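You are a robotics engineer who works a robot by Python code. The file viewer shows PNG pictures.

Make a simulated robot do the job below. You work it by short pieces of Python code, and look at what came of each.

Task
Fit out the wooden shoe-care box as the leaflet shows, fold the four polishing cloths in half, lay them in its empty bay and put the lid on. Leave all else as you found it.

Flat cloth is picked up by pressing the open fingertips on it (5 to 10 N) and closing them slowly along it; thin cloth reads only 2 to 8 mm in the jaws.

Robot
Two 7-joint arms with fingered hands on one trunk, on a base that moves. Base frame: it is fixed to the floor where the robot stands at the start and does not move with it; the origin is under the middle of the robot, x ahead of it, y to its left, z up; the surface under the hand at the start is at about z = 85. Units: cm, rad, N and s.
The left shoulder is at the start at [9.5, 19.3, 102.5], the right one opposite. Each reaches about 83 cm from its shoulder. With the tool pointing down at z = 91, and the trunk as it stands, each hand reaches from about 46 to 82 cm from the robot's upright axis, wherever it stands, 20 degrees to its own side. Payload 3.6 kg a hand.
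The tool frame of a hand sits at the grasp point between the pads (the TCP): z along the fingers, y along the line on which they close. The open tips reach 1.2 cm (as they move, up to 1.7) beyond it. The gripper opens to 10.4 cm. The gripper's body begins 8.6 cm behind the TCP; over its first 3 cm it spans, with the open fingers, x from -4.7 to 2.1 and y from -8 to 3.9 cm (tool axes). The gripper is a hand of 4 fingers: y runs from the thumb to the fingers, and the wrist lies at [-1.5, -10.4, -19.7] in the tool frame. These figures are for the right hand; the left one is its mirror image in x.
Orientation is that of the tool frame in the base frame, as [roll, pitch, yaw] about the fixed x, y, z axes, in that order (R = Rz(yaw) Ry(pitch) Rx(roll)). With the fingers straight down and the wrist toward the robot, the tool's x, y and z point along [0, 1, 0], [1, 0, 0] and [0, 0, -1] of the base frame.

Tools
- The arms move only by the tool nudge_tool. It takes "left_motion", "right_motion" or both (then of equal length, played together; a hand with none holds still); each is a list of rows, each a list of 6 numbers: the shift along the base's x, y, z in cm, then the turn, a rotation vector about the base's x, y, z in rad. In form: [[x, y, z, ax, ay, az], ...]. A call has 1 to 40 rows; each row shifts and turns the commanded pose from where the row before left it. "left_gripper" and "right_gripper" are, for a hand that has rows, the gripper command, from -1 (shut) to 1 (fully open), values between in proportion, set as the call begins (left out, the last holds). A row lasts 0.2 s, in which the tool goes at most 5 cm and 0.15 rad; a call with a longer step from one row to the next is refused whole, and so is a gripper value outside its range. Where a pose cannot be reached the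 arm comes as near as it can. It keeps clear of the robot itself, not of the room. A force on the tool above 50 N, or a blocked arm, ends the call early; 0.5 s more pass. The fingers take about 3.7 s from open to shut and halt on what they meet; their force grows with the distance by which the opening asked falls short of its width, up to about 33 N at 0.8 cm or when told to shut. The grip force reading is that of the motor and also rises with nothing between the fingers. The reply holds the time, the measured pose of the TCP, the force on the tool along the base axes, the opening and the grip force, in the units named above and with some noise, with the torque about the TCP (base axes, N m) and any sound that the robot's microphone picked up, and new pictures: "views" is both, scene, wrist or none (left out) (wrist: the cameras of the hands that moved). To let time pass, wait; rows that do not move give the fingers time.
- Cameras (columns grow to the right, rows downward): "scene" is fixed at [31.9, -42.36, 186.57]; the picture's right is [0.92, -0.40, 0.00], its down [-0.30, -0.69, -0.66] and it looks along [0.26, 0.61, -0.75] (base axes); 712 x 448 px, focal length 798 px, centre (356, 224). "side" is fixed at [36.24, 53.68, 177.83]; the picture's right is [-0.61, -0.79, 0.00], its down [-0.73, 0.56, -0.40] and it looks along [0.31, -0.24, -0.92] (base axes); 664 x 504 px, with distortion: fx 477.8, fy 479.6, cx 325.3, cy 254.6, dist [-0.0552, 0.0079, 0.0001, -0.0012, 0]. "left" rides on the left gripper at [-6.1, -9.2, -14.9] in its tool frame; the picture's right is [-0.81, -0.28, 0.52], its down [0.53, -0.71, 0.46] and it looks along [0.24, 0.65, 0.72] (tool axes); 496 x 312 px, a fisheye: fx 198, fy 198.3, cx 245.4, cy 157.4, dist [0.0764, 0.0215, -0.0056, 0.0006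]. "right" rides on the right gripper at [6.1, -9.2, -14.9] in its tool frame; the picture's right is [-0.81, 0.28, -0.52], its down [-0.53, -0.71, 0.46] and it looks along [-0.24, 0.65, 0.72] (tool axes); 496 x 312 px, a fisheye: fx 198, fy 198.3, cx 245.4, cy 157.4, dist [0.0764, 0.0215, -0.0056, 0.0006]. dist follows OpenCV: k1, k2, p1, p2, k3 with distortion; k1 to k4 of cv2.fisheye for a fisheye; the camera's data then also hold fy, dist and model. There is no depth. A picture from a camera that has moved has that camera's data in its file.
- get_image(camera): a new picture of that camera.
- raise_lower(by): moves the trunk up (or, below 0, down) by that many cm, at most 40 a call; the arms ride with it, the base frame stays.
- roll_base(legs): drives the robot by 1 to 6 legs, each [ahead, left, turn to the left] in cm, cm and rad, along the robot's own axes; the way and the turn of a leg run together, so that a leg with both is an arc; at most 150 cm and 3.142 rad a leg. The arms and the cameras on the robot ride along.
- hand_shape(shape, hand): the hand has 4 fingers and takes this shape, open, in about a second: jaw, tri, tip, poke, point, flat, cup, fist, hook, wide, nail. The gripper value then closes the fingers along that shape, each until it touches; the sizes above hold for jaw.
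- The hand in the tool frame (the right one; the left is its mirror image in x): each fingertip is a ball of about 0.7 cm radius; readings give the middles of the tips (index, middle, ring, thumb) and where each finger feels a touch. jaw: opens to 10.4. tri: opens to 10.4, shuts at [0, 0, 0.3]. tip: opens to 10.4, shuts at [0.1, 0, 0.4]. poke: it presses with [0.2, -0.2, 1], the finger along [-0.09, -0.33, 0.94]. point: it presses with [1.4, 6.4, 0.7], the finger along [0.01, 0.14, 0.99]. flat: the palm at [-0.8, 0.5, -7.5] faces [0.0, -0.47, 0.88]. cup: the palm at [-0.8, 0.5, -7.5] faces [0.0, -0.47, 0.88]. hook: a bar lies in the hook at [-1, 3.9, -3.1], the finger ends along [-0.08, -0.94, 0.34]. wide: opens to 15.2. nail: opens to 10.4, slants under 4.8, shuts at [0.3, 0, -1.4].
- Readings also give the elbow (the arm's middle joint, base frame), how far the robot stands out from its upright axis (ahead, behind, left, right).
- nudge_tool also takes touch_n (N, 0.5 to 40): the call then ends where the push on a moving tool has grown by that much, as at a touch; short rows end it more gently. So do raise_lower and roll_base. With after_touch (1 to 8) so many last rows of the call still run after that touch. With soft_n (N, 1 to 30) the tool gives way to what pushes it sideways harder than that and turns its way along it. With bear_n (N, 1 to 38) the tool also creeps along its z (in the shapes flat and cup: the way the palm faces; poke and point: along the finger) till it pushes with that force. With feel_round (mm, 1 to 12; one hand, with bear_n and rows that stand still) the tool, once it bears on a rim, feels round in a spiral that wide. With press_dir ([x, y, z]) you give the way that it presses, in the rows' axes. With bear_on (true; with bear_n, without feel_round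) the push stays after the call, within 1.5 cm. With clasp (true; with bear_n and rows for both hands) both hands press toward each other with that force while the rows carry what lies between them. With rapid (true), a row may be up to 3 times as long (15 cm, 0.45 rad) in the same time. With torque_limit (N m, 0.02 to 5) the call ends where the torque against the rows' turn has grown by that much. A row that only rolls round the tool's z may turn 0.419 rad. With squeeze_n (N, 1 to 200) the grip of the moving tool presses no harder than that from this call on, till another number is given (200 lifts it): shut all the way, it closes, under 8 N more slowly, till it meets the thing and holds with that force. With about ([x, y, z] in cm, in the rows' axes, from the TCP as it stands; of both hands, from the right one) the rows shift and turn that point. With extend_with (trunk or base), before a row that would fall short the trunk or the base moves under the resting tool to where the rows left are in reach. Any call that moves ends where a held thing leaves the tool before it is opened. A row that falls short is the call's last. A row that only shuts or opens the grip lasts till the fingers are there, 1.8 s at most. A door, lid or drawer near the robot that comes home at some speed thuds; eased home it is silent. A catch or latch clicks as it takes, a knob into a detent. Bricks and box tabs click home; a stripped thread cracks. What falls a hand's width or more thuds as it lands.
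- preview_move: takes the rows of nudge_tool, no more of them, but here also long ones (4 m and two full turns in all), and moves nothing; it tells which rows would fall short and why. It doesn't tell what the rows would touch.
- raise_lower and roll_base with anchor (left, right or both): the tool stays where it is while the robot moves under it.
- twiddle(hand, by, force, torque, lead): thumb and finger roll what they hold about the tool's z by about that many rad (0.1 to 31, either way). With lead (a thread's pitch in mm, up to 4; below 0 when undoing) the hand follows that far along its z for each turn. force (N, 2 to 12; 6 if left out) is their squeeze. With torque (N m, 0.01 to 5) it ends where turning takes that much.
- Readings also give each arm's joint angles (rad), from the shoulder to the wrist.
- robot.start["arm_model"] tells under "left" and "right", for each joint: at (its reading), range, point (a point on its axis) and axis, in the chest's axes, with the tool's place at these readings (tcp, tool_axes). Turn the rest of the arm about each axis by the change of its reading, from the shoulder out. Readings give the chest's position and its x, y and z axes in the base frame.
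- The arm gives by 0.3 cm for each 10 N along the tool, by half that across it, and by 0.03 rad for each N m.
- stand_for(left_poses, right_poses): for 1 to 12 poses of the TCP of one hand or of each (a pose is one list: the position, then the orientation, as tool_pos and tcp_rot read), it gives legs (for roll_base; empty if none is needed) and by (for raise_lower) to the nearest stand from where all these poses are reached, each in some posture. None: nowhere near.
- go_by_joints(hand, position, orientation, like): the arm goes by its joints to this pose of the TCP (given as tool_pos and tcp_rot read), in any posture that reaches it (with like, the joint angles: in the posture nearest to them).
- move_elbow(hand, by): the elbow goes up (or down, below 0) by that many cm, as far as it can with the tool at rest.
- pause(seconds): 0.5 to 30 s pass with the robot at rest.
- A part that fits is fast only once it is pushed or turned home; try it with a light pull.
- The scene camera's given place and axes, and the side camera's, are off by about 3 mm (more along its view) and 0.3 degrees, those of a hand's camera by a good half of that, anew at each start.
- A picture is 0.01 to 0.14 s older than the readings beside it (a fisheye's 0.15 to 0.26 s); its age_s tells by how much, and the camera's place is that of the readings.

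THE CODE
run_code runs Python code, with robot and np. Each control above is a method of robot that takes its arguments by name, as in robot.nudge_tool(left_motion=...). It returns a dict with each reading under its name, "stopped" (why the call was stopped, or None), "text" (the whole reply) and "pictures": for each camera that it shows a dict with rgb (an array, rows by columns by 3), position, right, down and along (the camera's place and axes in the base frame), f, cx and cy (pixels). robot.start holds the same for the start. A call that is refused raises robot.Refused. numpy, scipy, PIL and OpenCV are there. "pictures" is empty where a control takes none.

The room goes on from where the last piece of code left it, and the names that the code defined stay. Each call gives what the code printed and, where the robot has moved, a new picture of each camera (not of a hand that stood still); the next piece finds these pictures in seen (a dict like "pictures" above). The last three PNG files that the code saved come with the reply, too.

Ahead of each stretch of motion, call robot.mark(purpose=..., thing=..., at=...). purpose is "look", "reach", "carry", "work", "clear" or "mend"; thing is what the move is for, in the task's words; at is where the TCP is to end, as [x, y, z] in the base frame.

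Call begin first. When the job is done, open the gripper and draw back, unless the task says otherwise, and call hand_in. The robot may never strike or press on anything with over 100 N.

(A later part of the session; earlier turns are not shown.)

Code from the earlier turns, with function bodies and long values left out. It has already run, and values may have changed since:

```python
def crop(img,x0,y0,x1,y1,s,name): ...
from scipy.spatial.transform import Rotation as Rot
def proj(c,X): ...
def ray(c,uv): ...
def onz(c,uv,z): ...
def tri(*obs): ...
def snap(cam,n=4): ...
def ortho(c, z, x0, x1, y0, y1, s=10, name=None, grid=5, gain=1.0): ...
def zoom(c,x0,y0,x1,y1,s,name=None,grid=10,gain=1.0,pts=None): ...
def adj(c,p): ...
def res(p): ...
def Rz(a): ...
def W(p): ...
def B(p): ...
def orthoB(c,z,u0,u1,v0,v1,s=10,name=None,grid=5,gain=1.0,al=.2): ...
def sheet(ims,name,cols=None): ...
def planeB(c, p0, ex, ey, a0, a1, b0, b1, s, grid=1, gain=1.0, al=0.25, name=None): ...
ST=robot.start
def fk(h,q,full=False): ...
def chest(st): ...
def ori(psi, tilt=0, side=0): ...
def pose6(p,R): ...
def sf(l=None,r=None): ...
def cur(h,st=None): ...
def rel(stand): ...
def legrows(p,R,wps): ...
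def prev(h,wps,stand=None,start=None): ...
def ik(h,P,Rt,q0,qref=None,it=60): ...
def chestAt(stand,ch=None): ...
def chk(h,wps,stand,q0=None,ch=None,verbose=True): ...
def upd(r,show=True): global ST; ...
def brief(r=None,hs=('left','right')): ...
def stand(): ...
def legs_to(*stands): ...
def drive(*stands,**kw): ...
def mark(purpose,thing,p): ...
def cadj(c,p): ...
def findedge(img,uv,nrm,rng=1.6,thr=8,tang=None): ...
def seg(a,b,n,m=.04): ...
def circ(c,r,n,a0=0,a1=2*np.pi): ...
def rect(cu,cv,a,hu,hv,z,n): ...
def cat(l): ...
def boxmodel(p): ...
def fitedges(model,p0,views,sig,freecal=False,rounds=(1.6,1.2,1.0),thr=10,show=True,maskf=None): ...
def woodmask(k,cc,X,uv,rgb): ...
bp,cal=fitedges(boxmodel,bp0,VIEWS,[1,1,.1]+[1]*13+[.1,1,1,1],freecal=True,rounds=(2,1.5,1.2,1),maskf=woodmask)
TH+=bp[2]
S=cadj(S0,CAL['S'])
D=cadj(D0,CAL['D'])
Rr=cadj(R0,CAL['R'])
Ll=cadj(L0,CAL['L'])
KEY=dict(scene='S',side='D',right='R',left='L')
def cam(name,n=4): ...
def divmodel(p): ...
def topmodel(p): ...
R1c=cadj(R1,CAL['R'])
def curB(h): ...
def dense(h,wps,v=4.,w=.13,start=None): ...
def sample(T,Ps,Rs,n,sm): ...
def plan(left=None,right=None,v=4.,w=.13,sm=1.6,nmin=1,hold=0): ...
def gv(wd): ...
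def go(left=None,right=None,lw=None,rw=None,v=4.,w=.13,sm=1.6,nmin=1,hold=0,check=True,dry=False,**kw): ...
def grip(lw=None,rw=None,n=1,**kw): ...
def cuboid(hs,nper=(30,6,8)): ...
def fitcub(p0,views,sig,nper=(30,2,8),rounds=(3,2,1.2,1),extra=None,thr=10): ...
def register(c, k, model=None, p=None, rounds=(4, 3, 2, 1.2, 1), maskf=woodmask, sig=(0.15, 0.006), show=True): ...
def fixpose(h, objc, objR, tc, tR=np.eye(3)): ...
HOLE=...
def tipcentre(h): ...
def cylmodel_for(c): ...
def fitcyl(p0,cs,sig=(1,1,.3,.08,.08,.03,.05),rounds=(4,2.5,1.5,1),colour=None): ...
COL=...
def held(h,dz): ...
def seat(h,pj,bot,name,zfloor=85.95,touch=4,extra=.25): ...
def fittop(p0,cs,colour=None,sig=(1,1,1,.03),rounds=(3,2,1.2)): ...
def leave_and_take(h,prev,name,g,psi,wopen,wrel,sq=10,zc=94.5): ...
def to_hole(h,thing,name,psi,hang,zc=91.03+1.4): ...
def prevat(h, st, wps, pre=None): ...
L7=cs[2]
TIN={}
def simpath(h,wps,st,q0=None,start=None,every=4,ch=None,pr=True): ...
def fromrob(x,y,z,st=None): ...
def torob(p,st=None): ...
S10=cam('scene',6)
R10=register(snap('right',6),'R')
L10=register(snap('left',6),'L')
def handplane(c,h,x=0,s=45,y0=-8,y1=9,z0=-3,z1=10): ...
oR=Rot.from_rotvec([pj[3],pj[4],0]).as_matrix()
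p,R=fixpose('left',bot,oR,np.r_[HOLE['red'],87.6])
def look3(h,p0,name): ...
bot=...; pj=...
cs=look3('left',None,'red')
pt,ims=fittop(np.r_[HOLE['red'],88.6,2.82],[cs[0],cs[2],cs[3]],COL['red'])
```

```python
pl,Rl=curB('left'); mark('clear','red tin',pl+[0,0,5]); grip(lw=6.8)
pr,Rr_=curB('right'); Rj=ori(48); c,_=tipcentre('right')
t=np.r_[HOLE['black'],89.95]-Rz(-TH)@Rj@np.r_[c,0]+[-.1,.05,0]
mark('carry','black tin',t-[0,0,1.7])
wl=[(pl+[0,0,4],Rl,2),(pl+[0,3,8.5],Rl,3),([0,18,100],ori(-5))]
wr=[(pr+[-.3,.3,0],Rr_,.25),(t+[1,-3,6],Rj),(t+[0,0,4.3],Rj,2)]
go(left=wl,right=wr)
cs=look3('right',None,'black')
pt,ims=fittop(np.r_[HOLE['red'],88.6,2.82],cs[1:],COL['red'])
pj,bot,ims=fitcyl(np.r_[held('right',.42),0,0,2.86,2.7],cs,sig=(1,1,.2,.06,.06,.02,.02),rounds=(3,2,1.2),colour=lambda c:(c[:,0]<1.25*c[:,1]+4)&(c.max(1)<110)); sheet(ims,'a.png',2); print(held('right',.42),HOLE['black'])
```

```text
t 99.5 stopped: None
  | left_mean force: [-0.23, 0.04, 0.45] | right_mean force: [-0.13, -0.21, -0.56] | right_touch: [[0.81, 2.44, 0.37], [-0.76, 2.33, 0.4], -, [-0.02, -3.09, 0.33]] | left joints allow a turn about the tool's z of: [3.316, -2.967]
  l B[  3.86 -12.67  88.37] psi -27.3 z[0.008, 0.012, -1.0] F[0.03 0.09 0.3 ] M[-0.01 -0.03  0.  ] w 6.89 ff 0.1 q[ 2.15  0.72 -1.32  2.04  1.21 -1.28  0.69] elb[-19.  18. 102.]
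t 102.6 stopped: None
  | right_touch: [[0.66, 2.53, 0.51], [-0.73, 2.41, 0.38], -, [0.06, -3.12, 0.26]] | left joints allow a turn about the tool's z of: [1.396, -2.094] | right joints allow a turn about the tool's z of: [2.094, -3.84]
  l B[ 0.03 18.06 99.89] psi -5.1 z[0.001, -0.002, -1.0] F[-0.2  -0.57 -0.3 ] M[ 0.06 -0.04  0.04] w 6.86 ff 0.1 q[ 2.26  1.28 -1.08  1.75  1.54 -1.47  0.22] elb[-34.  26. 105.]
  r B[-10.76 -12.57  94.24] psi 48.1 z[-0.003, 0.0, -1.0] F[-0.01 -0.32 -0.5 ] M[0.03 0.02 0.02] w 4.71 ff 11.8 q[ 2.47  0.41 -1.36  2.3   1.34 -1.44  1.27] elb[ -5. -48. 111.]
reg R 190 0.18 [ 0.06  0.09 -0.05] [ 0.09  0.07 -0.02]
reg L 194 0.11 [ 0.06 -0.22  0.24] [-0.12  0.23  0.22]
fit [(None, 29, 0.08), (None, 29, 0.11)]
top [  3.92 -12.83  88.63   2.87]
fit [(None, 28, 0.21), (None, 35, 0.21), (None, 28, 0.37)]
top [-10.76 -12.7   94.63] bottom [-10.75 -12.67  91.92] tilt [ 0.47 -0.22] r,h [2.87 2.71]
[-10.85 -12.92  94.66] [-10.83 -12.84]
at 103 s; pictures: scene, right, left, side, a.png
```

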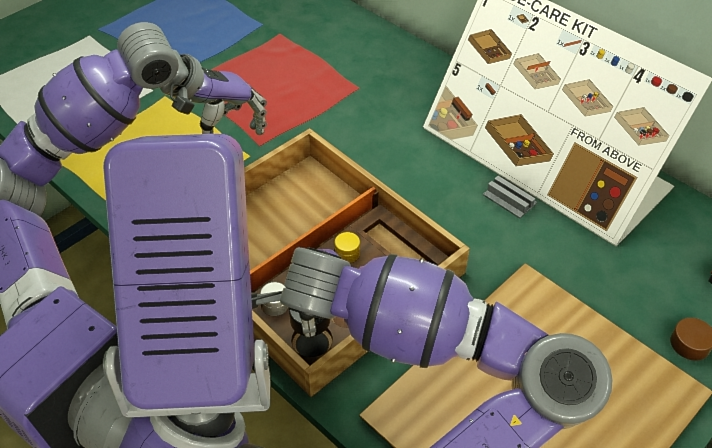

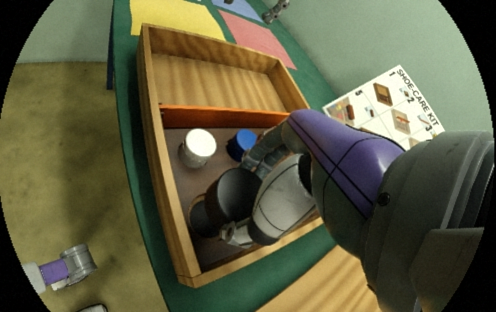

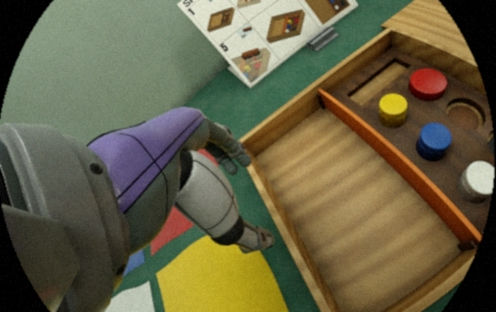

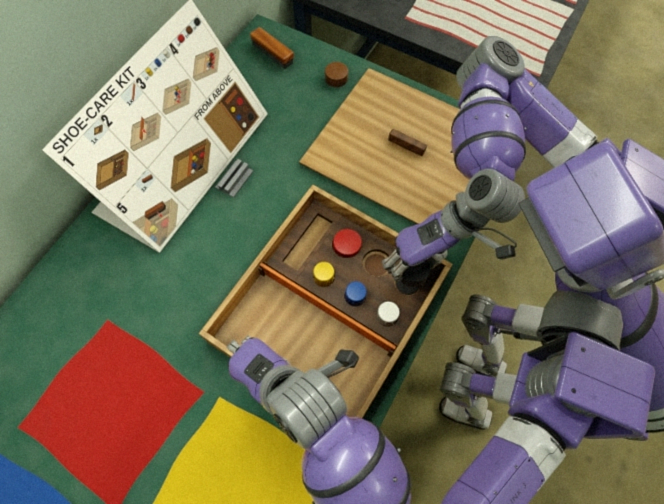

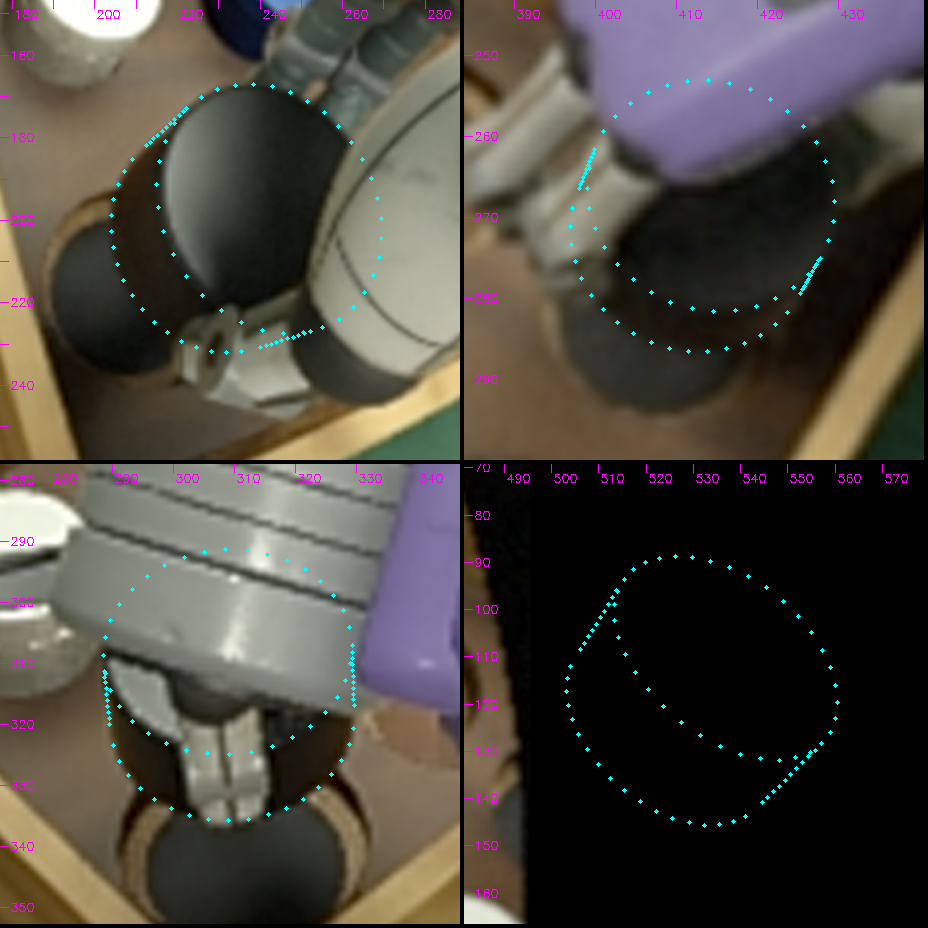

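```python
oR=Rot.from_rotvec([pj[3]*.5,pj[4]*.5,0]).as_matrix()
p,R=fixpose('right',bot,oR,np.r_[HOLE['black'],87.55])
go(right=[(p+[0,0,2.5],R,1.8),(p,R,1.5)],sm=1.2)
cs=[register(snap('right',8),'R'),cam('side',8),cam('scene',8)]
COL['black']=lambda c:(c[:,0]<1.6*c[:,1]+4)&(c.max(1)<110)
pj,bot,ims=fitcyl(np.r_[HOLE['black'],90.25,0,0,2.86,2.7],cs,sig=(.3,.3,.1,.02,.02,.01,.01),rounds=(2,1.2),colour=COL['black']); sheet(ims,'a.png')
zoom(cs[0],170,140,300,270,7,'b.png',gain=2,pts=proj(cs[0],W(circ(np.r_[HOLE['black'],86.95],3.0,40)[0])))
```

```text
t 103.8 stopped: None
  | right_touch: [[0.66, 2.46, 0.49], [-0.63, 2.43, 0.4], -, [0.01, -3.04, 0.25]] | right joints allow a turn about the tool's z of: [2.094, -4.014]
  r B[-10.82 -12.73  89.92] psi 48.1 z[-0.003, 0.002, -1.0] F[ 0.06 -0.13 -0.2 ] M[-0.02  0.03  0.01] w 4.71 ff 12.3 q[ 2.38  0.42 -1.44  2.36  1.2  -1.42  1.32] elb[ -4. -48. 108.]
reg R 178 0.21 [ 0.16  0.02 -0.21] [ 0.18  0.03 -0.01]
fit [(None, 25, 0.15), (None, 26, 0.21), (None, 21, 0.22)]
top [-10.77 -12.83  90.49] bottom [-10.79 -12.81  87.79] tilt [0.31 0.33] r,h [2.87 2.7 ]
at 104 s; pictures: scene, right, side, a.png, b.png
```

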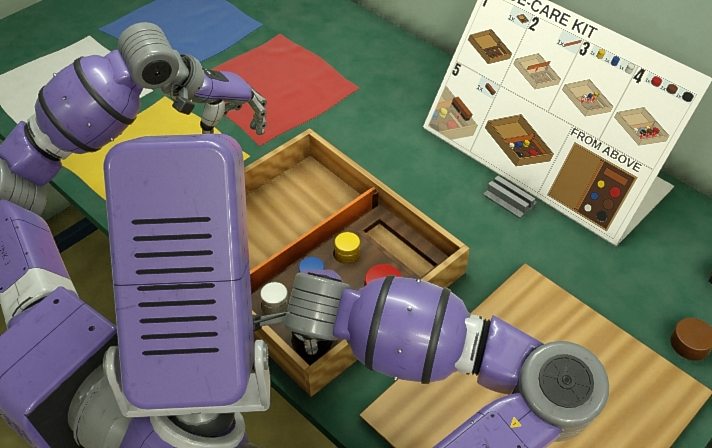

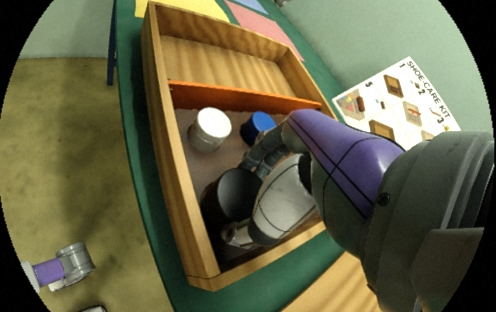

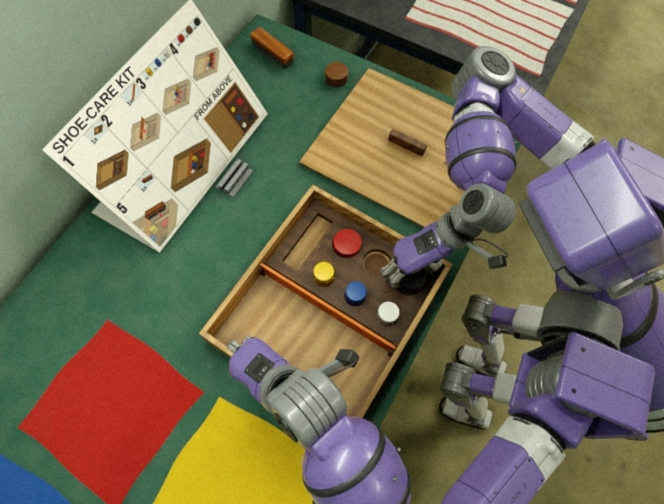

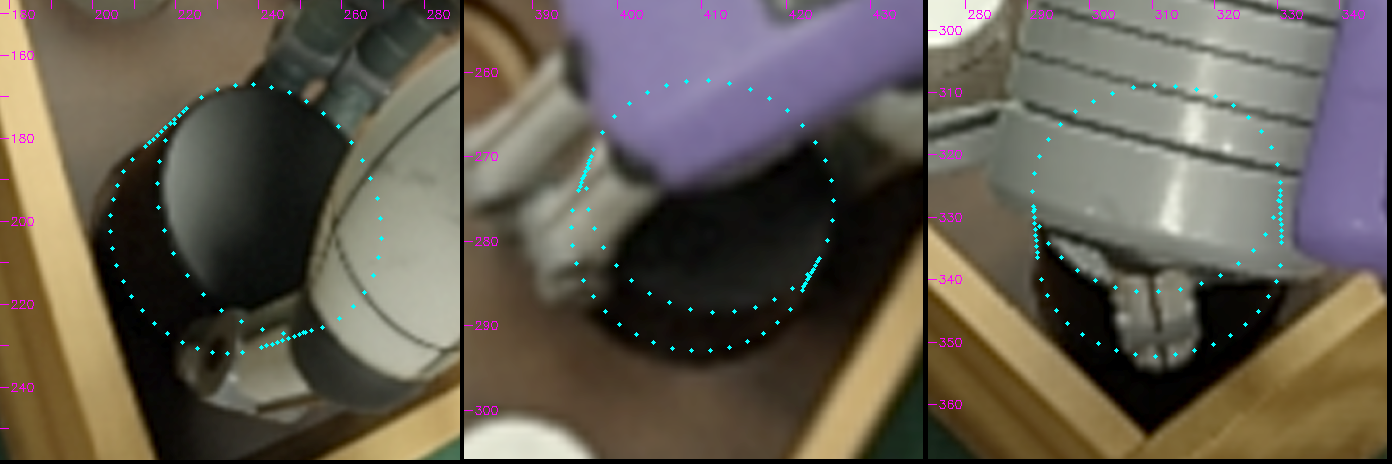

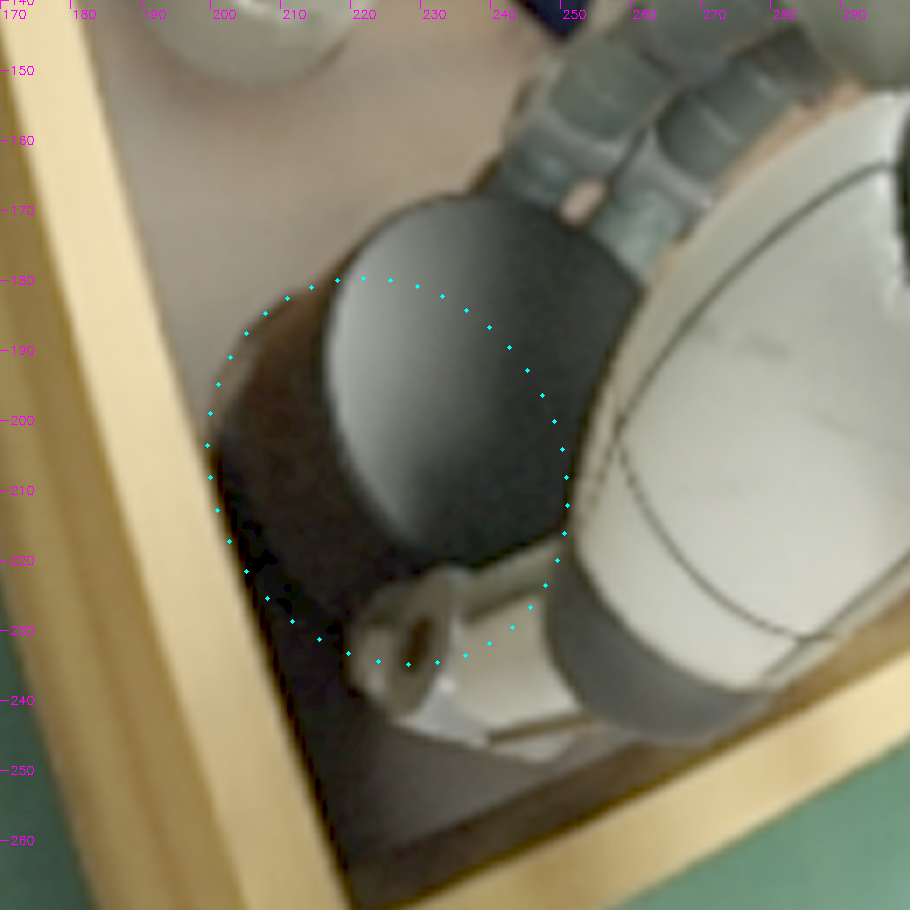

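```python
p,R=curB('right')
r=go(right=[(p+[-.02,-.02,-1.9],R,.45)],touch_n=5,sm=.8)
print('grasp height + 0.9 =',87.35+.9)
```

```text
t 105.8 stopped: stopped in row 6 (right hand): the force on the tool changed by as much as was asked; the commanded pose now lies on the row's line, as far along as the tool got
  | right_touch: [[0.87, 2.63, 0.64], [-0.66, 2.43, 0.36], -, [-0.03, -3.15, 0.27]] | right joints allow a turn about the tool's z of: [2.094, -4.014] | stopped in row 6 (right hand): the force on the tool changed by as much as was asked; the commanded pose now lies on the row's line, as far along as the tool got
  r B[-10.87 -12.72  88.33] psi 48.1 z[-0.002, 0.004, -1.0] F[ 0.16 -0.16  1.8 ] M[0.07 0.01 0.03] w 4.71 ff 11.9 q[ 2.37  0.42 -1.49  2.37  1.15 -1.4   1.35] elb[ -4. -48. 108.]
grasp height + 0.9 = 88.25
at 106 s; pictures: scene, right, side
```

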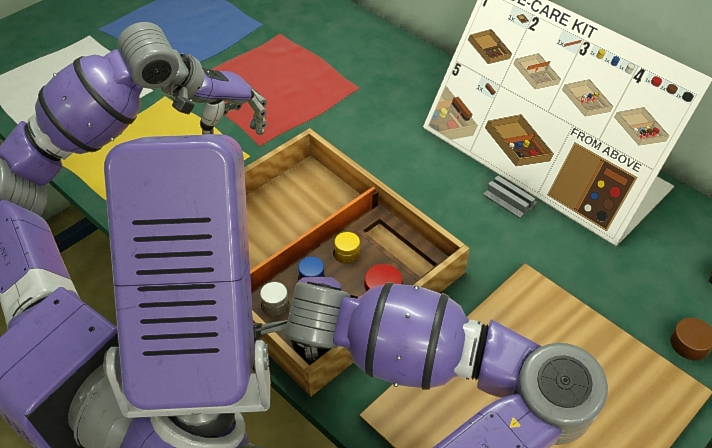

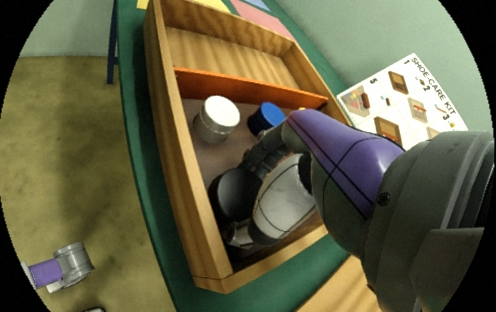

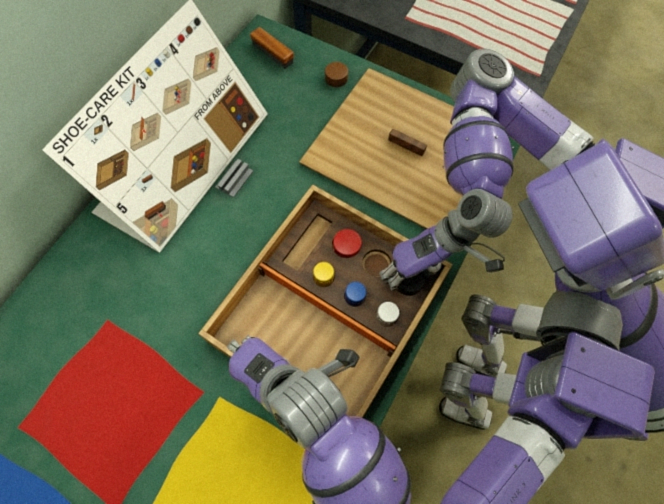

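```python
p,R=curB('right'); mark('clear','black tin',p+[0,0,5]); grip(rw=6.4)
Rg=ori(2); g=np.r_[TIN['brown'][:2],87.3]+[.15,0,0]
mark('reach','brown tin',g)
go(right=[(p+[0,0,4.3],R,2),(p+[3,-2.5,7],R,3),(g+[-4,3,7],Rg),(g+[0,0,3.2],Rg,2.5)])
R11=cam('right',6)
COL['brown']=lambda c:(c[:,0]>1.2*c[:,1])
t2,_,i2=fitcyl(np.r_[g[:2],87.72,0,0,2.86,2.7],[R11],sig=(2,2,.01,.001,.001,.03,.03),rounds=(5,3,2,1.2),colour=COL['brown'])
cs=[cam('side',6),cam('scene',6)]
pt,ims=fittop(np.r_[HOLE['black'],88.6,2.85],cs); sheet(i2+ims,'a.png')
```

```text
t 107.3 stopped: None
  | left_mean force: [-0.08, -0.27, -0.24] | right_mean force: [0.08, -0.34, 1.3] | right joints allow a turn about the tool's z of: [2.094, -4.014]
  r B[-10.87 -12.73  88.31] psi 48.1 z[-0.002, 0.001, -1.0] F[ 0.03 -0.22  0.3 ] M[0.02 0.02 0.02] w 6.68 ff 0.1 q[ 2.37  0.42 -1.49  2.37  1.15 -1.4   1.34] elb[ -4. -48. 108.]
t 111.7 stopped: None
  | right joints allow a turn about the tool's z of: [1.047, -0.524]
  r B[ 31.14 -51.23  90.45] psi 2.2 z[-0.006, -0.004, -1.0] F[ 0.06 -0.13  0.2 ] M[0.02 0.02 0.  ] w 6.50 ff 0.1 q[ 2.27  0.76 -1.38  0.87  1.3  -1.16  0.24] elb[ -7. -58. 105.]
fit [(None, 49, 0.11)]
top [ 31.16 -51.28  87.72] bottom [ 31.16 -51.28  85.01] tilt [0.   0.01] r,h [2.85 2.71]
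fit [(None, 27, 0.2), (None, 32, 0.22)]
top [-10.84 -12.82  88.67   2.84]
at 112 s; pictures: scene, right, side, a.png
```

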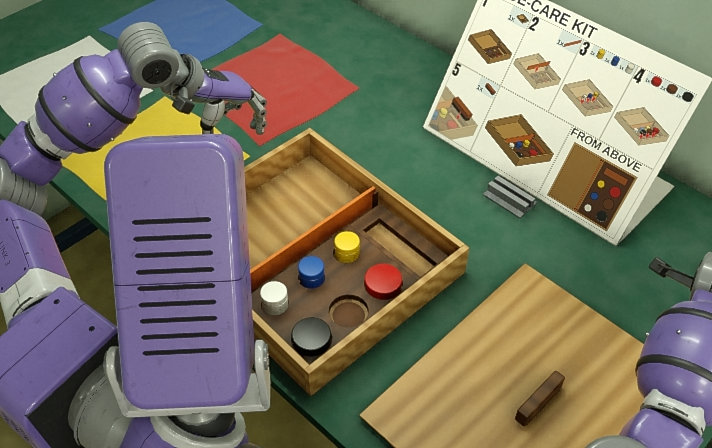

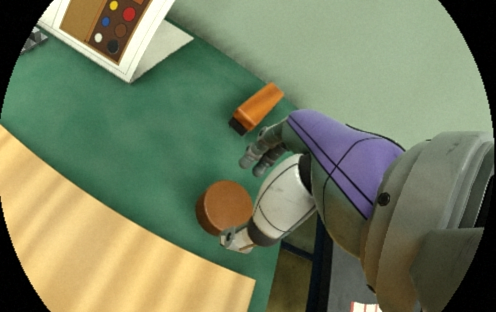

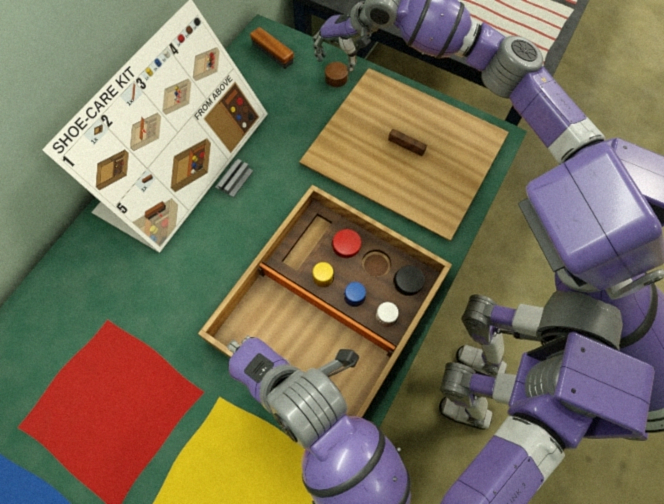

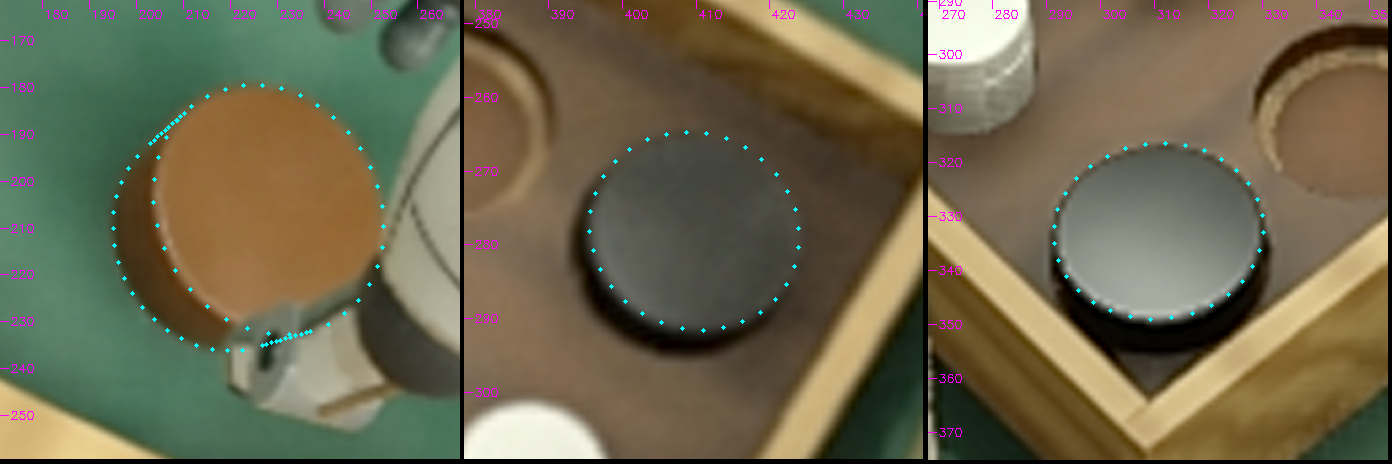

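```python
def boxcheck(cs):
    b=fitedges(boxmodel,bp,[(None,c) for c in cs],[1,1,.1]+[.0001]*11+[1,1,.1]+[.0001]*3,rounds=(2.5,1.5,1),maskf=woodmask); print('box moved',b[:2],np.degrees(b[2]).round(2),'lid',b[14:16],np.degrees(b[16]).round(2)); return b
b=boxcheck(cs)
g=np.r_[t2[:2],87.3]+[.1,0,0]
go(right=[(g+[0,0,1.5],Rg),(g,Rg)],v=1.2,sm=1,rw=7.4)
r=grip(rw=0,squeeze_n=12); print(r['right_fingertips'],tipcentre('right'))
```

```text
fit [(None, 304, 0.1), (None, 247, 0.1)]
box moved [0.1  0.12] -0.05 lid [  5.86 -42.04] 2.07
t 112.8 stopped: None
  | right joints allow a turn about the tool's z of: [1.047, -0.524]
  r B[ 31.31 -51.26  87.25] psi 1.7 z[-0.001, 0.002, -1.0] F[-0.03 -0.09  0.3 ] M[-0.    0.02  0.02] w 7.46 ff 0.1 q[ 2.23  0.78 -1.43  0.9   1.32 -1.08  0.28] elb[ -7. -58. 104.]
t 114.5 stopped: None
  | left_mean force: [-0.04, -0.02, -0.39] | right_mean force: [-0.15, -0.24, 0.4] | right_touch: [[0.72, 2.74, 0.39], [-0.73, 2.56, 0.44], -, [0.03, -2.82, 0.35]] | right joints allow a turn about the tool's z of: [1.047, -0.524]
  r B[ 31.32 -51.25  87.24] psi 1.8 z[0.0, 0.002, -1.0] F[0.  0.  0.5] M[0.   0.03 0.01] w 4.97 ff 12.2 q[ 2.23  0.78 -1.43  0.9   1.32 -1.08  0.28] elb[ -7. -58. 103.]
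[[0.83, 3.31, 0.4], [-0.98, 3.13, 0.43], [-2.54, -0.72, -6.02], [-0.04, -3.18, 0.29]] (array([0.24, 0.09]), np.float64(3.277922612168217))
at 115 s; pictures: scene, right, side
```

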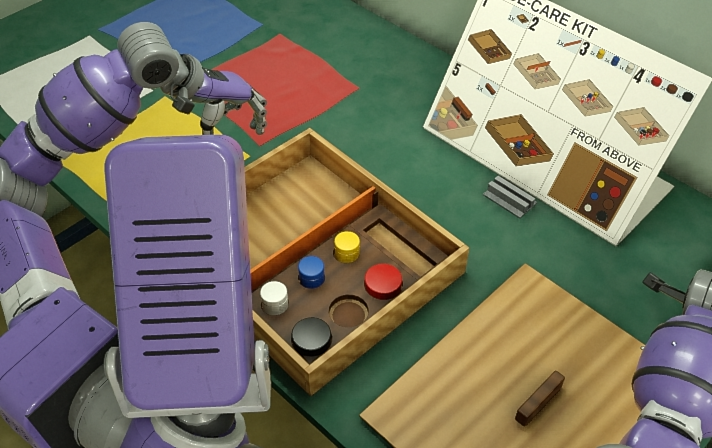

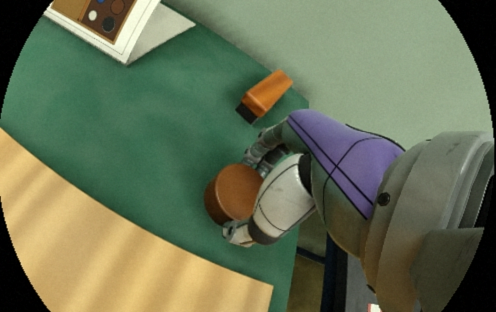

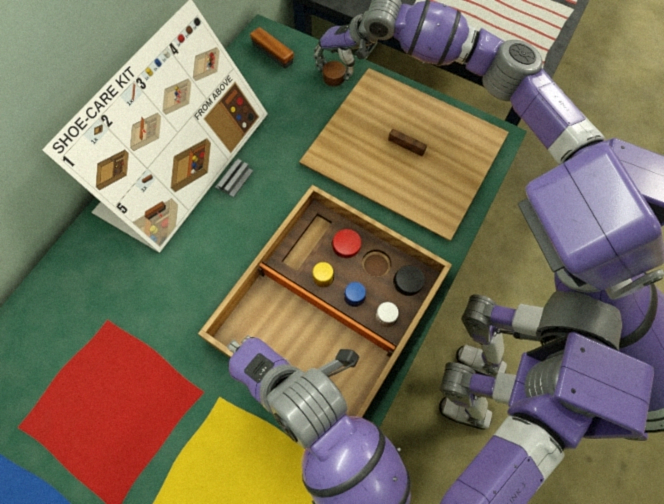

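```python
def setbox(b):
    bp[:3]=b[:3]
    for k,ns in enumerate((('white','blue','yellow'),('black','brown','red'))):
        for i,n in enumerate(ns): HOLE[n]=bp[:2]+(Rz(bp[2])@[bp[8]+i*bp[9],bp[10+k],0])[:2]
setbox(b)
R12=cam('right',8)
p,R=curB('right'); Rj=ori(47); c,_=tipcentre('right'); c=c*.6
t=np.r_[HOLE['brown'],89.9]-Rz(-TH)@Rj@np.r_[c,0]+[-.1,-.05,0]
mark('carry','brown tin',t-[0,0,1.7])
go(right=[(p+[-.3,0,3.5],R,2),(p+[-4,4,8],R,3.5),(t+[2.5,-3,5.3],Rj),(t+[0,0,3.6],Rj,2.5),(t,Rj,1.4)])
cs=[register(snap('right',8),'R'),cam('side',8),cam('scene',8),register(snap('left',6),'L')]
pj,bot,ims=fitcyl(np.r_[held('right',.48)+[.1,.1,0],0,0,2.86,2.7],cs,sig=(.5,.5,.15,.05,.05,.01,.01),rounds=(3,2,1.2),colour=COL['brown']); sheet(ims,'a.png',2); print(HOLE['brown'],ST['right_fingertips'])
```

```text
t 119.2 stopped: None
  | right_touch: [[0.73, 2.75, 0.4], [-0.74, 2.66, 0.42], -, [-0.03, -2.94, 0.27]] | right joints allow a turn about the tool's z of: [2.618, -3.665]
  r B[ -3.39 -12.87  89.95] psi 46.9 z[0.004, -0.002, -1.0] F[-0.09  0.03 -0.3 ] M[-0.03  0.    0.01] w 4.94 ff 11.7 q[ 2.35  0.49 -1.46  2.16  1.21 -1.32  1.08] elb[ -4. -50. 107.]
reg R 189 0.22 [0.06 0.11 0.03] [ 0.18  0.03 -0.05]
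reg L 188 0.11 [-0.03 -0.04  0.3 ] [-0.05  0.09  0.06]
fit [(None, 31, 0.43), (None, 36, 0.19), (None, 22, 0.27), (None, 29, 0.17)]
top [ -3.39 -12.7   90.5 ] bottom [ -3.41 -12.7   87.8 ] tilt [-0.01  0.38] r,h [2.87 2.7 ]
[ -3.32 -12.72] [[0.9, 3.2, 0.38], [-0.89, 2.99, 0.41], [-2.48, -0.4, -6.63], [-0.02, -3.35, 0.35]]
at 119 s; pictures: scene, right, side, a.png
```

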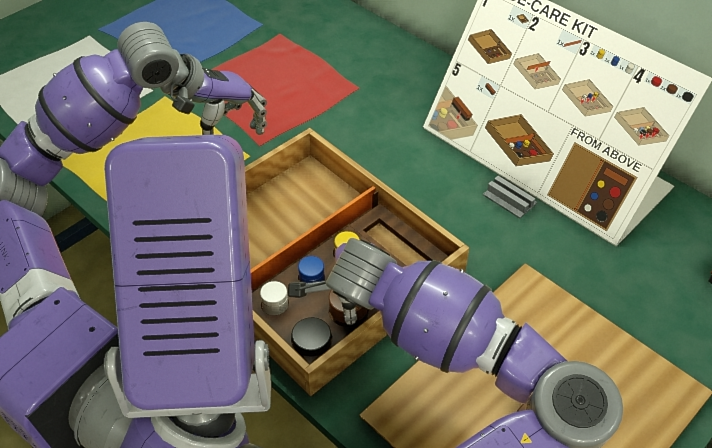

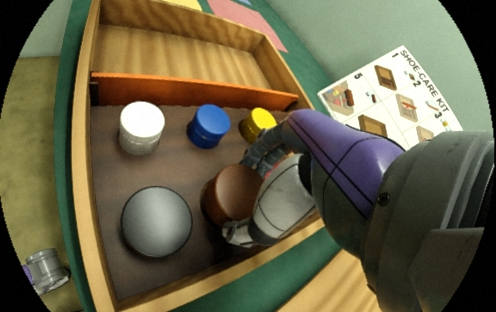

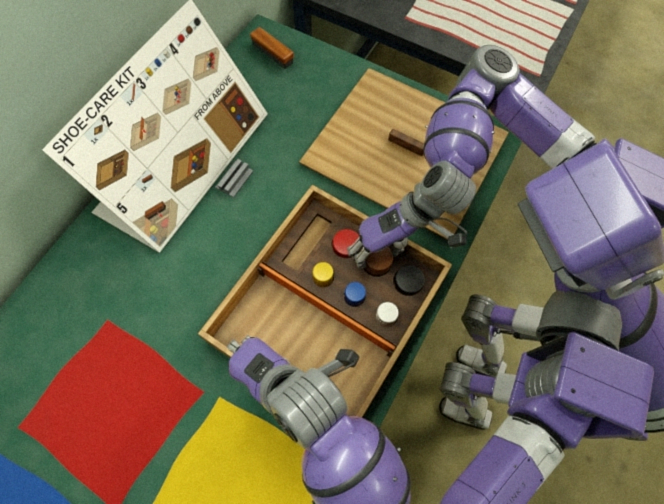

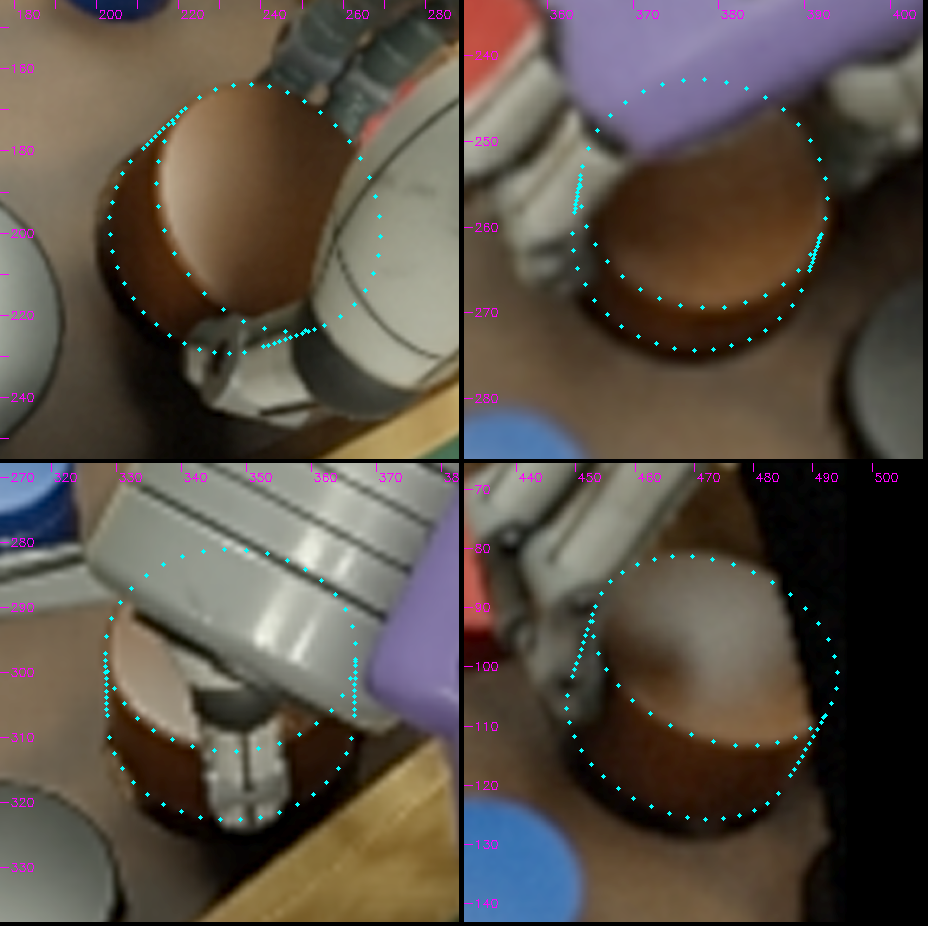

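```python
p,R=curB('right')
r=go(right=[(p+[.08,-.02,-.4],R,.45),(p+[.08,-.02,-1.95],R,.45)],touch_n=5,sm=.8)
sheet([zoom(R11,215,70,295,150,8,gain=1.4),zoom(R12,222,58,302,138,8,gain=1.4)],'a.png')
for uv in[(259,26.5),(249.5,33),(283.5,58.5),(293,51.5)]: print(B(onz(D,uv,88.6)))
print(B(onz(D,(284.5,67.8),85)),B(onz(S,(708,280.5),85)))
```

```text
t 120.8 stopped: None
  | right_touch: [[0.93, 2.9, 0.59], [-0.76, 2.64, 0.66], -, [0.03, -2.88, 0.26]] | right joints allow a turn about the tool's z of: [2.793, -3.665]
  r B[ -3.25 -12.89  88.27] psi 46.9 z[0.006, 0.002, -1.0] F[-0.35 -0.09  4.4 ] M[ 0.02 -0.07 -0.01] w 4.94 ff 12.3 q[ 2.31  0.5  -1.48  2.17  1.15 -1.31  1.09] elb[ -4. -50. 106.]
[ 55.28 -52.21  88.6 ]
[ 55.95 -49.01  88.6 ]
[ 43.53 -46.54  88.6 ]
[ 42.89 -49.76  88.6 ]
[ 43.83 -46.93  85.  ] [ 43.66 -46.72  85.  ]
at 121 s; pictures: scene, right, side, a.png
```

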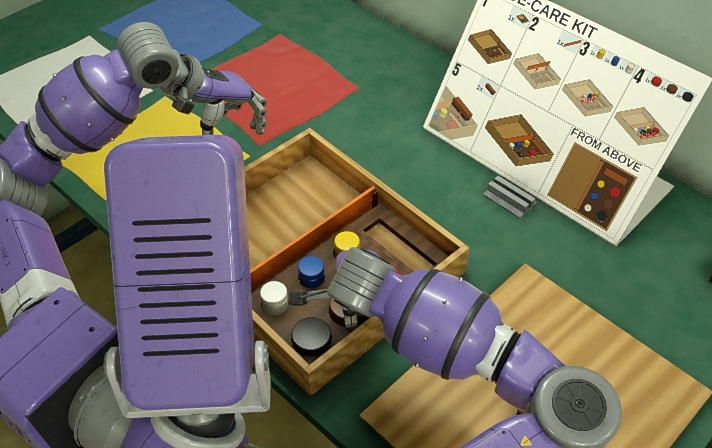

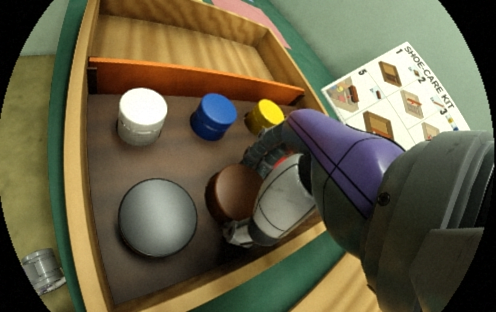

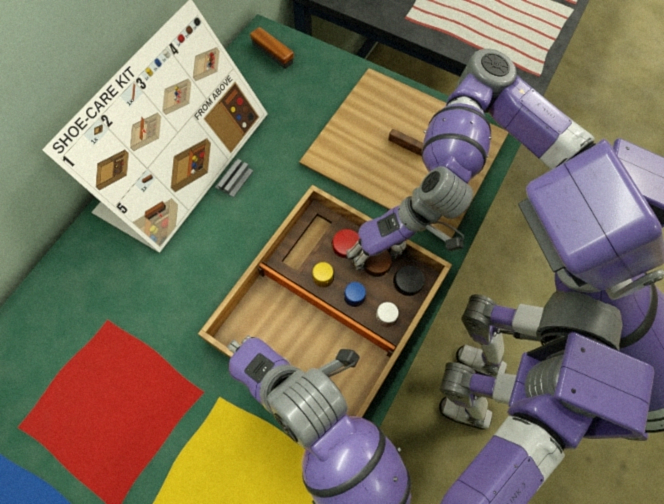

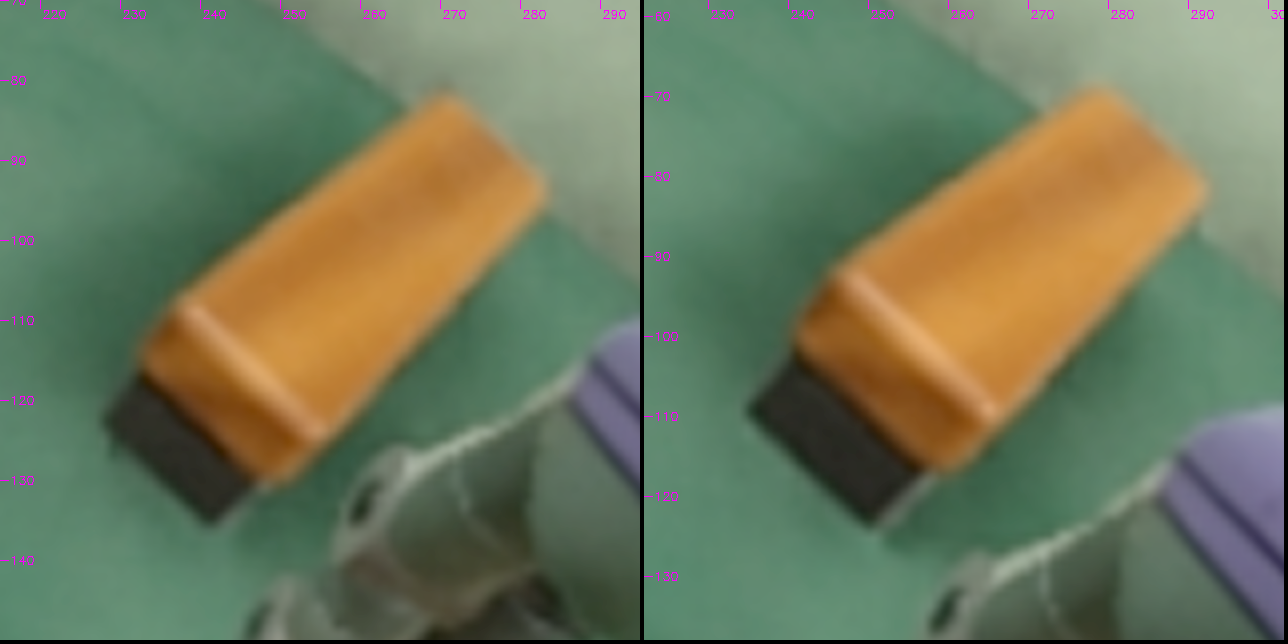

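```python
def brushmodel(p):
    # p: centre of the back's top, rotvec, half length, half width, back height, bristle half length/width, total height
    Rm=Rot.from_rotvec(p[3:6]).as_matrix()
    X1,T1,N1=cuboid([p[6],p[7],p[8]/2],(16,6,3)); X1=X1-[0,0,p[8]/2]
    hb=(p[11]-p[8])/2; X2,T2,N2=cuboid([p[9],p[10],hb],(16,6,3)); X2=X2-[0,0,p[8]+hb]
    k=~((N2[:,:,2]>0).any(1)); X2,T2,N2=X2[k],T2[k],N2[k]
    brushmodel.N=np.vstack([N1,N2])@Rm.T
    return np.vstack([X1,X2])@Rm.T+p[:3],np.vstack([T1,T2])@Rm.T
def brushmask(k,cc,X,uv,rgb):
    d=B(cc['position'])-X; d/=np.linalg.norm(d,axis=1)[:,None]; f=(brushmodel.N*d[:,None,:]).sum(2)
    return (f.max(1)>.05)&woodmask(k,cc,X,uv,rgb)
br0=np.array([49.4,-49.4,88.6,0,0,np.radians(-11.3),6.35,1.67,1.8,6.05,1.4,3.6])
br=fitedges(brushmodel,br0,[(None,D),(None,R11),(None,R12),(None,Rr)],[1,1,.5,.001,.001,.1,.3,.3,.4,.3,.3,.3],rounds=(3,2,1.2,1),maskf=brushmask,thr=6); print(br,np.degrees(br[5]))
ims=[]
for c in(D,R11,R12):
    X,_=brushmodel(br); uv=proj(c,W(X)); ok=brushmask(0,c,X,uv,np.zeros((len(X),3),int)); m=uv.mean(0); ims.append(zoom(c,m[0]-36,m[1]-36,m[0]+36,m[1]+36,6.5,pts=uv[ok],gain=1.3))
sheet(ims,'a.png')
pk=fitedges(lambda p:cat(rect(p[0],p[1],0,p[2],p[3],86.95,14)),[11.23,-9.1,1.92,6.6],[(None,D),(None,S),(None,R1c),(None,Rr)],[1,1,1,1],rounds=(1.5,1.2,1),maskf=woodmask); print('pocket',pk)
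a=np.degrees(br[5])
for sg in(25,-25): print(sg,(Rz(-TH)@ori(90+a,0,sg)).round(2).tolist())
```

```text
fit [(None, 87, 0.2), (None, 63, 0.3), (None, 48, 0.31), (None, 80, 0.15)]
[ 49.52 -49.43  88.4   -0.    -0.    -0.2    6.51   1.7    1.42   6.17   1.48   3.54] -11.28984188435474
fit [(None, 49, 0.1), (None, 42, 0.04), (None, 35, 0.1), (None, 55, 0.11)]
pocket [11.21 -9.14  1.95  6.66]
25 [[-0.89, 0.2, -0.41], [0.18, 0.98, 0.08], [0.42, 0.0, -0.91]]
-25 [[-0.89, 0.2, 0.41], [0.18, 0.98, -0.08], [-0.42, 0.0, -0.91]]
at 121 s; pictures: a.png
```

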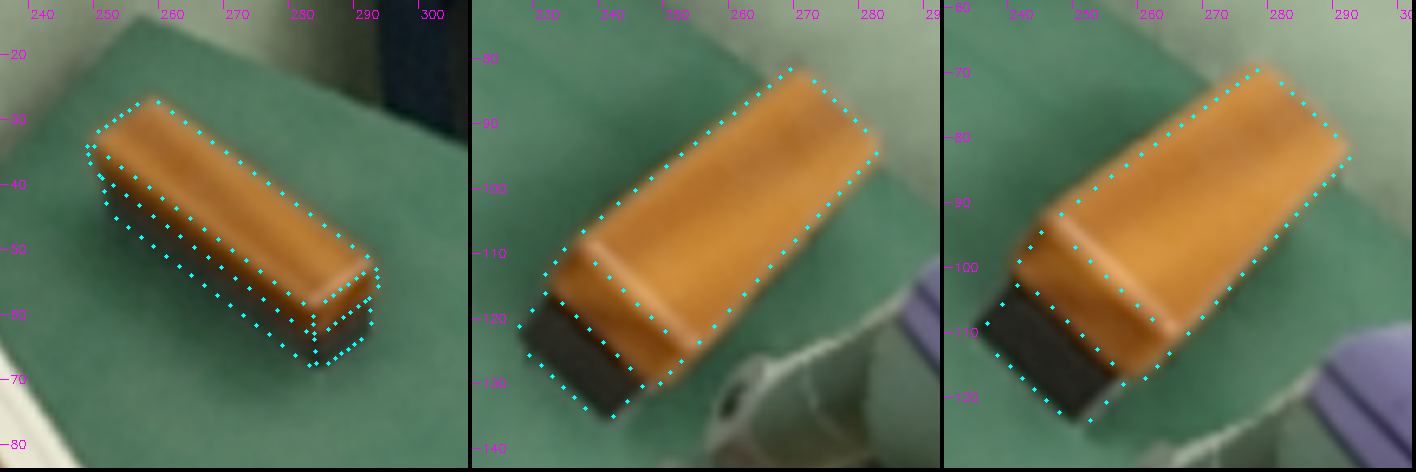

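```python
print('leg foot',B(onz(Ll,(407,136),0)),B(onz(Rr,(217,243),0)),B(onz(L7,(486,158),0)))
print('table corner',B(onz(D,(526,131),85)),'neighbour leg',B(onz(D,(513,122),60)))
gb=np.array([br[0],br[1],87.72])
for sg in(-20,-25):
  Rg=ori(90+a,0,sg); g=gb-.35*(Rz(-TH)@Rg[:,2])
  for st in[(-31,-33,18),(-30,-34,22),(-31,-36,22),(-29,-32,25)]:
    o=chk('right',[([35,-42,96],ori(70,0,-15)),(g+[-1,0,4],Rg),(g,Rg)],st,[2.3,.6,-1.4,1.2,1.4,-1.1,.1],verbose=False)
    cp,cR=chestAt(st); print(sg,st,o[-1][0],'err %.1f %.1f'%(o[1][1],o[2][1]),'shoulders',B(cp+cR@[2,-19.3,0])[:2].round(0),B(cp+cR@[2,19.3,0])[:2].round(0),'knee',fromrob(13,-12.6,0,np.array(st,float))[:2].round(0),'elbow',B(cp+cR@fk('right',o[-1][0],True)[2][3]).round(0))
Rp=ori(0,0,-20)
for st in[(-42,-15,3),(-44,-5,0),(-45,5,3),(-42,-20,15)]:
    print(st); chk('right',[([20,-20,96],ori(30,0,-20)),([11.3,-9,96],Rp),([11.3,-9,89],Rp)],st,[2.3,.6,-1.4,1.5,1.4,-1.1,.6])
```

```text
leg foot [-13.1  -58.97   0.  ] [-11.82 -67.47   0.  ] [-13.46 -62.87   0.  ]
table corner [-16.12 -62.71  85.  ] neighbour leg [-11.74 -87.04  60.  ]
-20 (-31, -33, 18) [ 2.21  0.74 -1.26  0.54  1.85 -1.25 -1.44] err 0.0 0.0 shoulders [-16. -48.] [-28. -12.] knee [-15. -41.] elbow [ 13. -59. 103.]
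-20 (-30, -34, 22) [ 2.18  0.94 -1.29  0.82  1.86 -1.2  -1.3 ] err 0.0 0.0 shoulders [-14. -48.] [-29. -13.] knee [-13. -41.] elbow [ 14. -63. 103.]
-20 (-31, -36, 22) [ 2.19  0.87 -1.28  0.74  1.84 -1.2  -1.31] err 0.0 0.0 shoulders [-15. -50.] [-30. -15.] knee [-14. -43.] elbow [ 14. -62. 103.]
-20 (-29, -32, 25) [ 2.17  1.11 -1.31  0.93  1.9  -1.19 -1.3 ] err 0.0 0.0 shoulders [-12. -46.] [-29. -11.] knee [-12. -38.] elbow [ 14. -63. 103.]
-25 (-31, -33, 18) [ 2.16  0.85 -1.26  0.79  1.82 -1.13 -1.36] err 0.0 0.0 shoulders [-16. -48.] [-28. -12.] knee [-15. -41.] elbow [ 12. -62. 102.]
-25 (-30, -34, 22) [ 2.15  1.02 -1.3   0.98  1.83 -1.09 -1.26] err 0.0 0.0 shoulders [-14. -48.] [-29. -13.] knee [-13. -41.] elbow [ 13. -65. 102.]
-25 (-31, -36, 22) [ 2.15  0.95 -1.29  0.92  1.81 -1.09 -1.26] err 0.0 0.0 shoulders [-15. -50.] [-30. -15.] knee [-14. -43.] elbow [ 13. -65. 102.]
-25 (-29, -32, 25) [ 2.15  1.18 -1.32  1.07  1.87 -1.08 -1.28] err 0.0 0.0 shoulders [-12. -46.] [-29. -11.] knee [-12. -38.] elbow [ 13. -64. 102.]
(-42, -15, 3)
[ 20 -20  96] q [ 2.5   0.56 -1.56  1.71  1.19 -1.38  0.6 ] err 0.0 elbow [ -4. -46. 111.]
[11.3 -9.  96. ] q [ 2.56  0.1  -1.57  1.6   1.24 -1.86  1.33] err 0.0 elbow [ -2. -32. 113.]
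[11.3 -9.  89. ] q [ 2.45  0.1  -1.66  1.67  1.15 -1.79  1.43] err 0.0 elbow [ -1. -32. 110.]
(-44, -5, 0)
[ 20 -20  96] q [ 2.46  0.71 -1.52  1.66  1.22 -1.29  0.36] err 0.0 elbow [-10. -42. 109.]
[11.3 -9.  96. ] q [ 2.54  0.33 -1.56  1.75  1.19 -1.81  1.2 ] err 0.0 elbow [ -6. -32. 112.]
[11.3 -9.  89. ] q [ 2.43  0.34 -1.64  1.82  1.08 -1.74  1.3 ] err 0.0 elbow [ -5. -32. 109.]
(-45, 5, 3)
[ 20 -20  96] q [ 2.43  0.98 -1.47  1.64  1.29 -1.25  0.11] err 0.0 elbow [-14. -37. 107.]
[11.3 -9.  96. ] q [ 2.51  0.7  -1.52  1.93  1.14 -1.78  1.06] err 0.0 elbow [ -9. -30. 110.]
[11.3 -9.  89. ] q [ 2.39  0.72 -1.6   2.    1.01 -1.71  1.15] err 0.0 elbow [ -9. -31. 107.]
(-42, -20, 15)
[ 20 -20  96] q [ 2.53  0.73 -1.58  1.82  1.16 -1.48  0.72] err 0.0 elbow [ -0. -48. 110.]
[11.3 -9.  96. ] q [ 2.55  0.22 -1.58  1.64  1.25 -1.95  1.42] err 0.0 elbow [  1. -33. 113.]
[11.3 -9.  89. ] q [ 2.44  0.23 -1.67  1.71  1.17 -1.88  1.52] err 0.0 elbow [  2. -33. 109.]
at 121 s; pictures: none, as the robot has not moved
```

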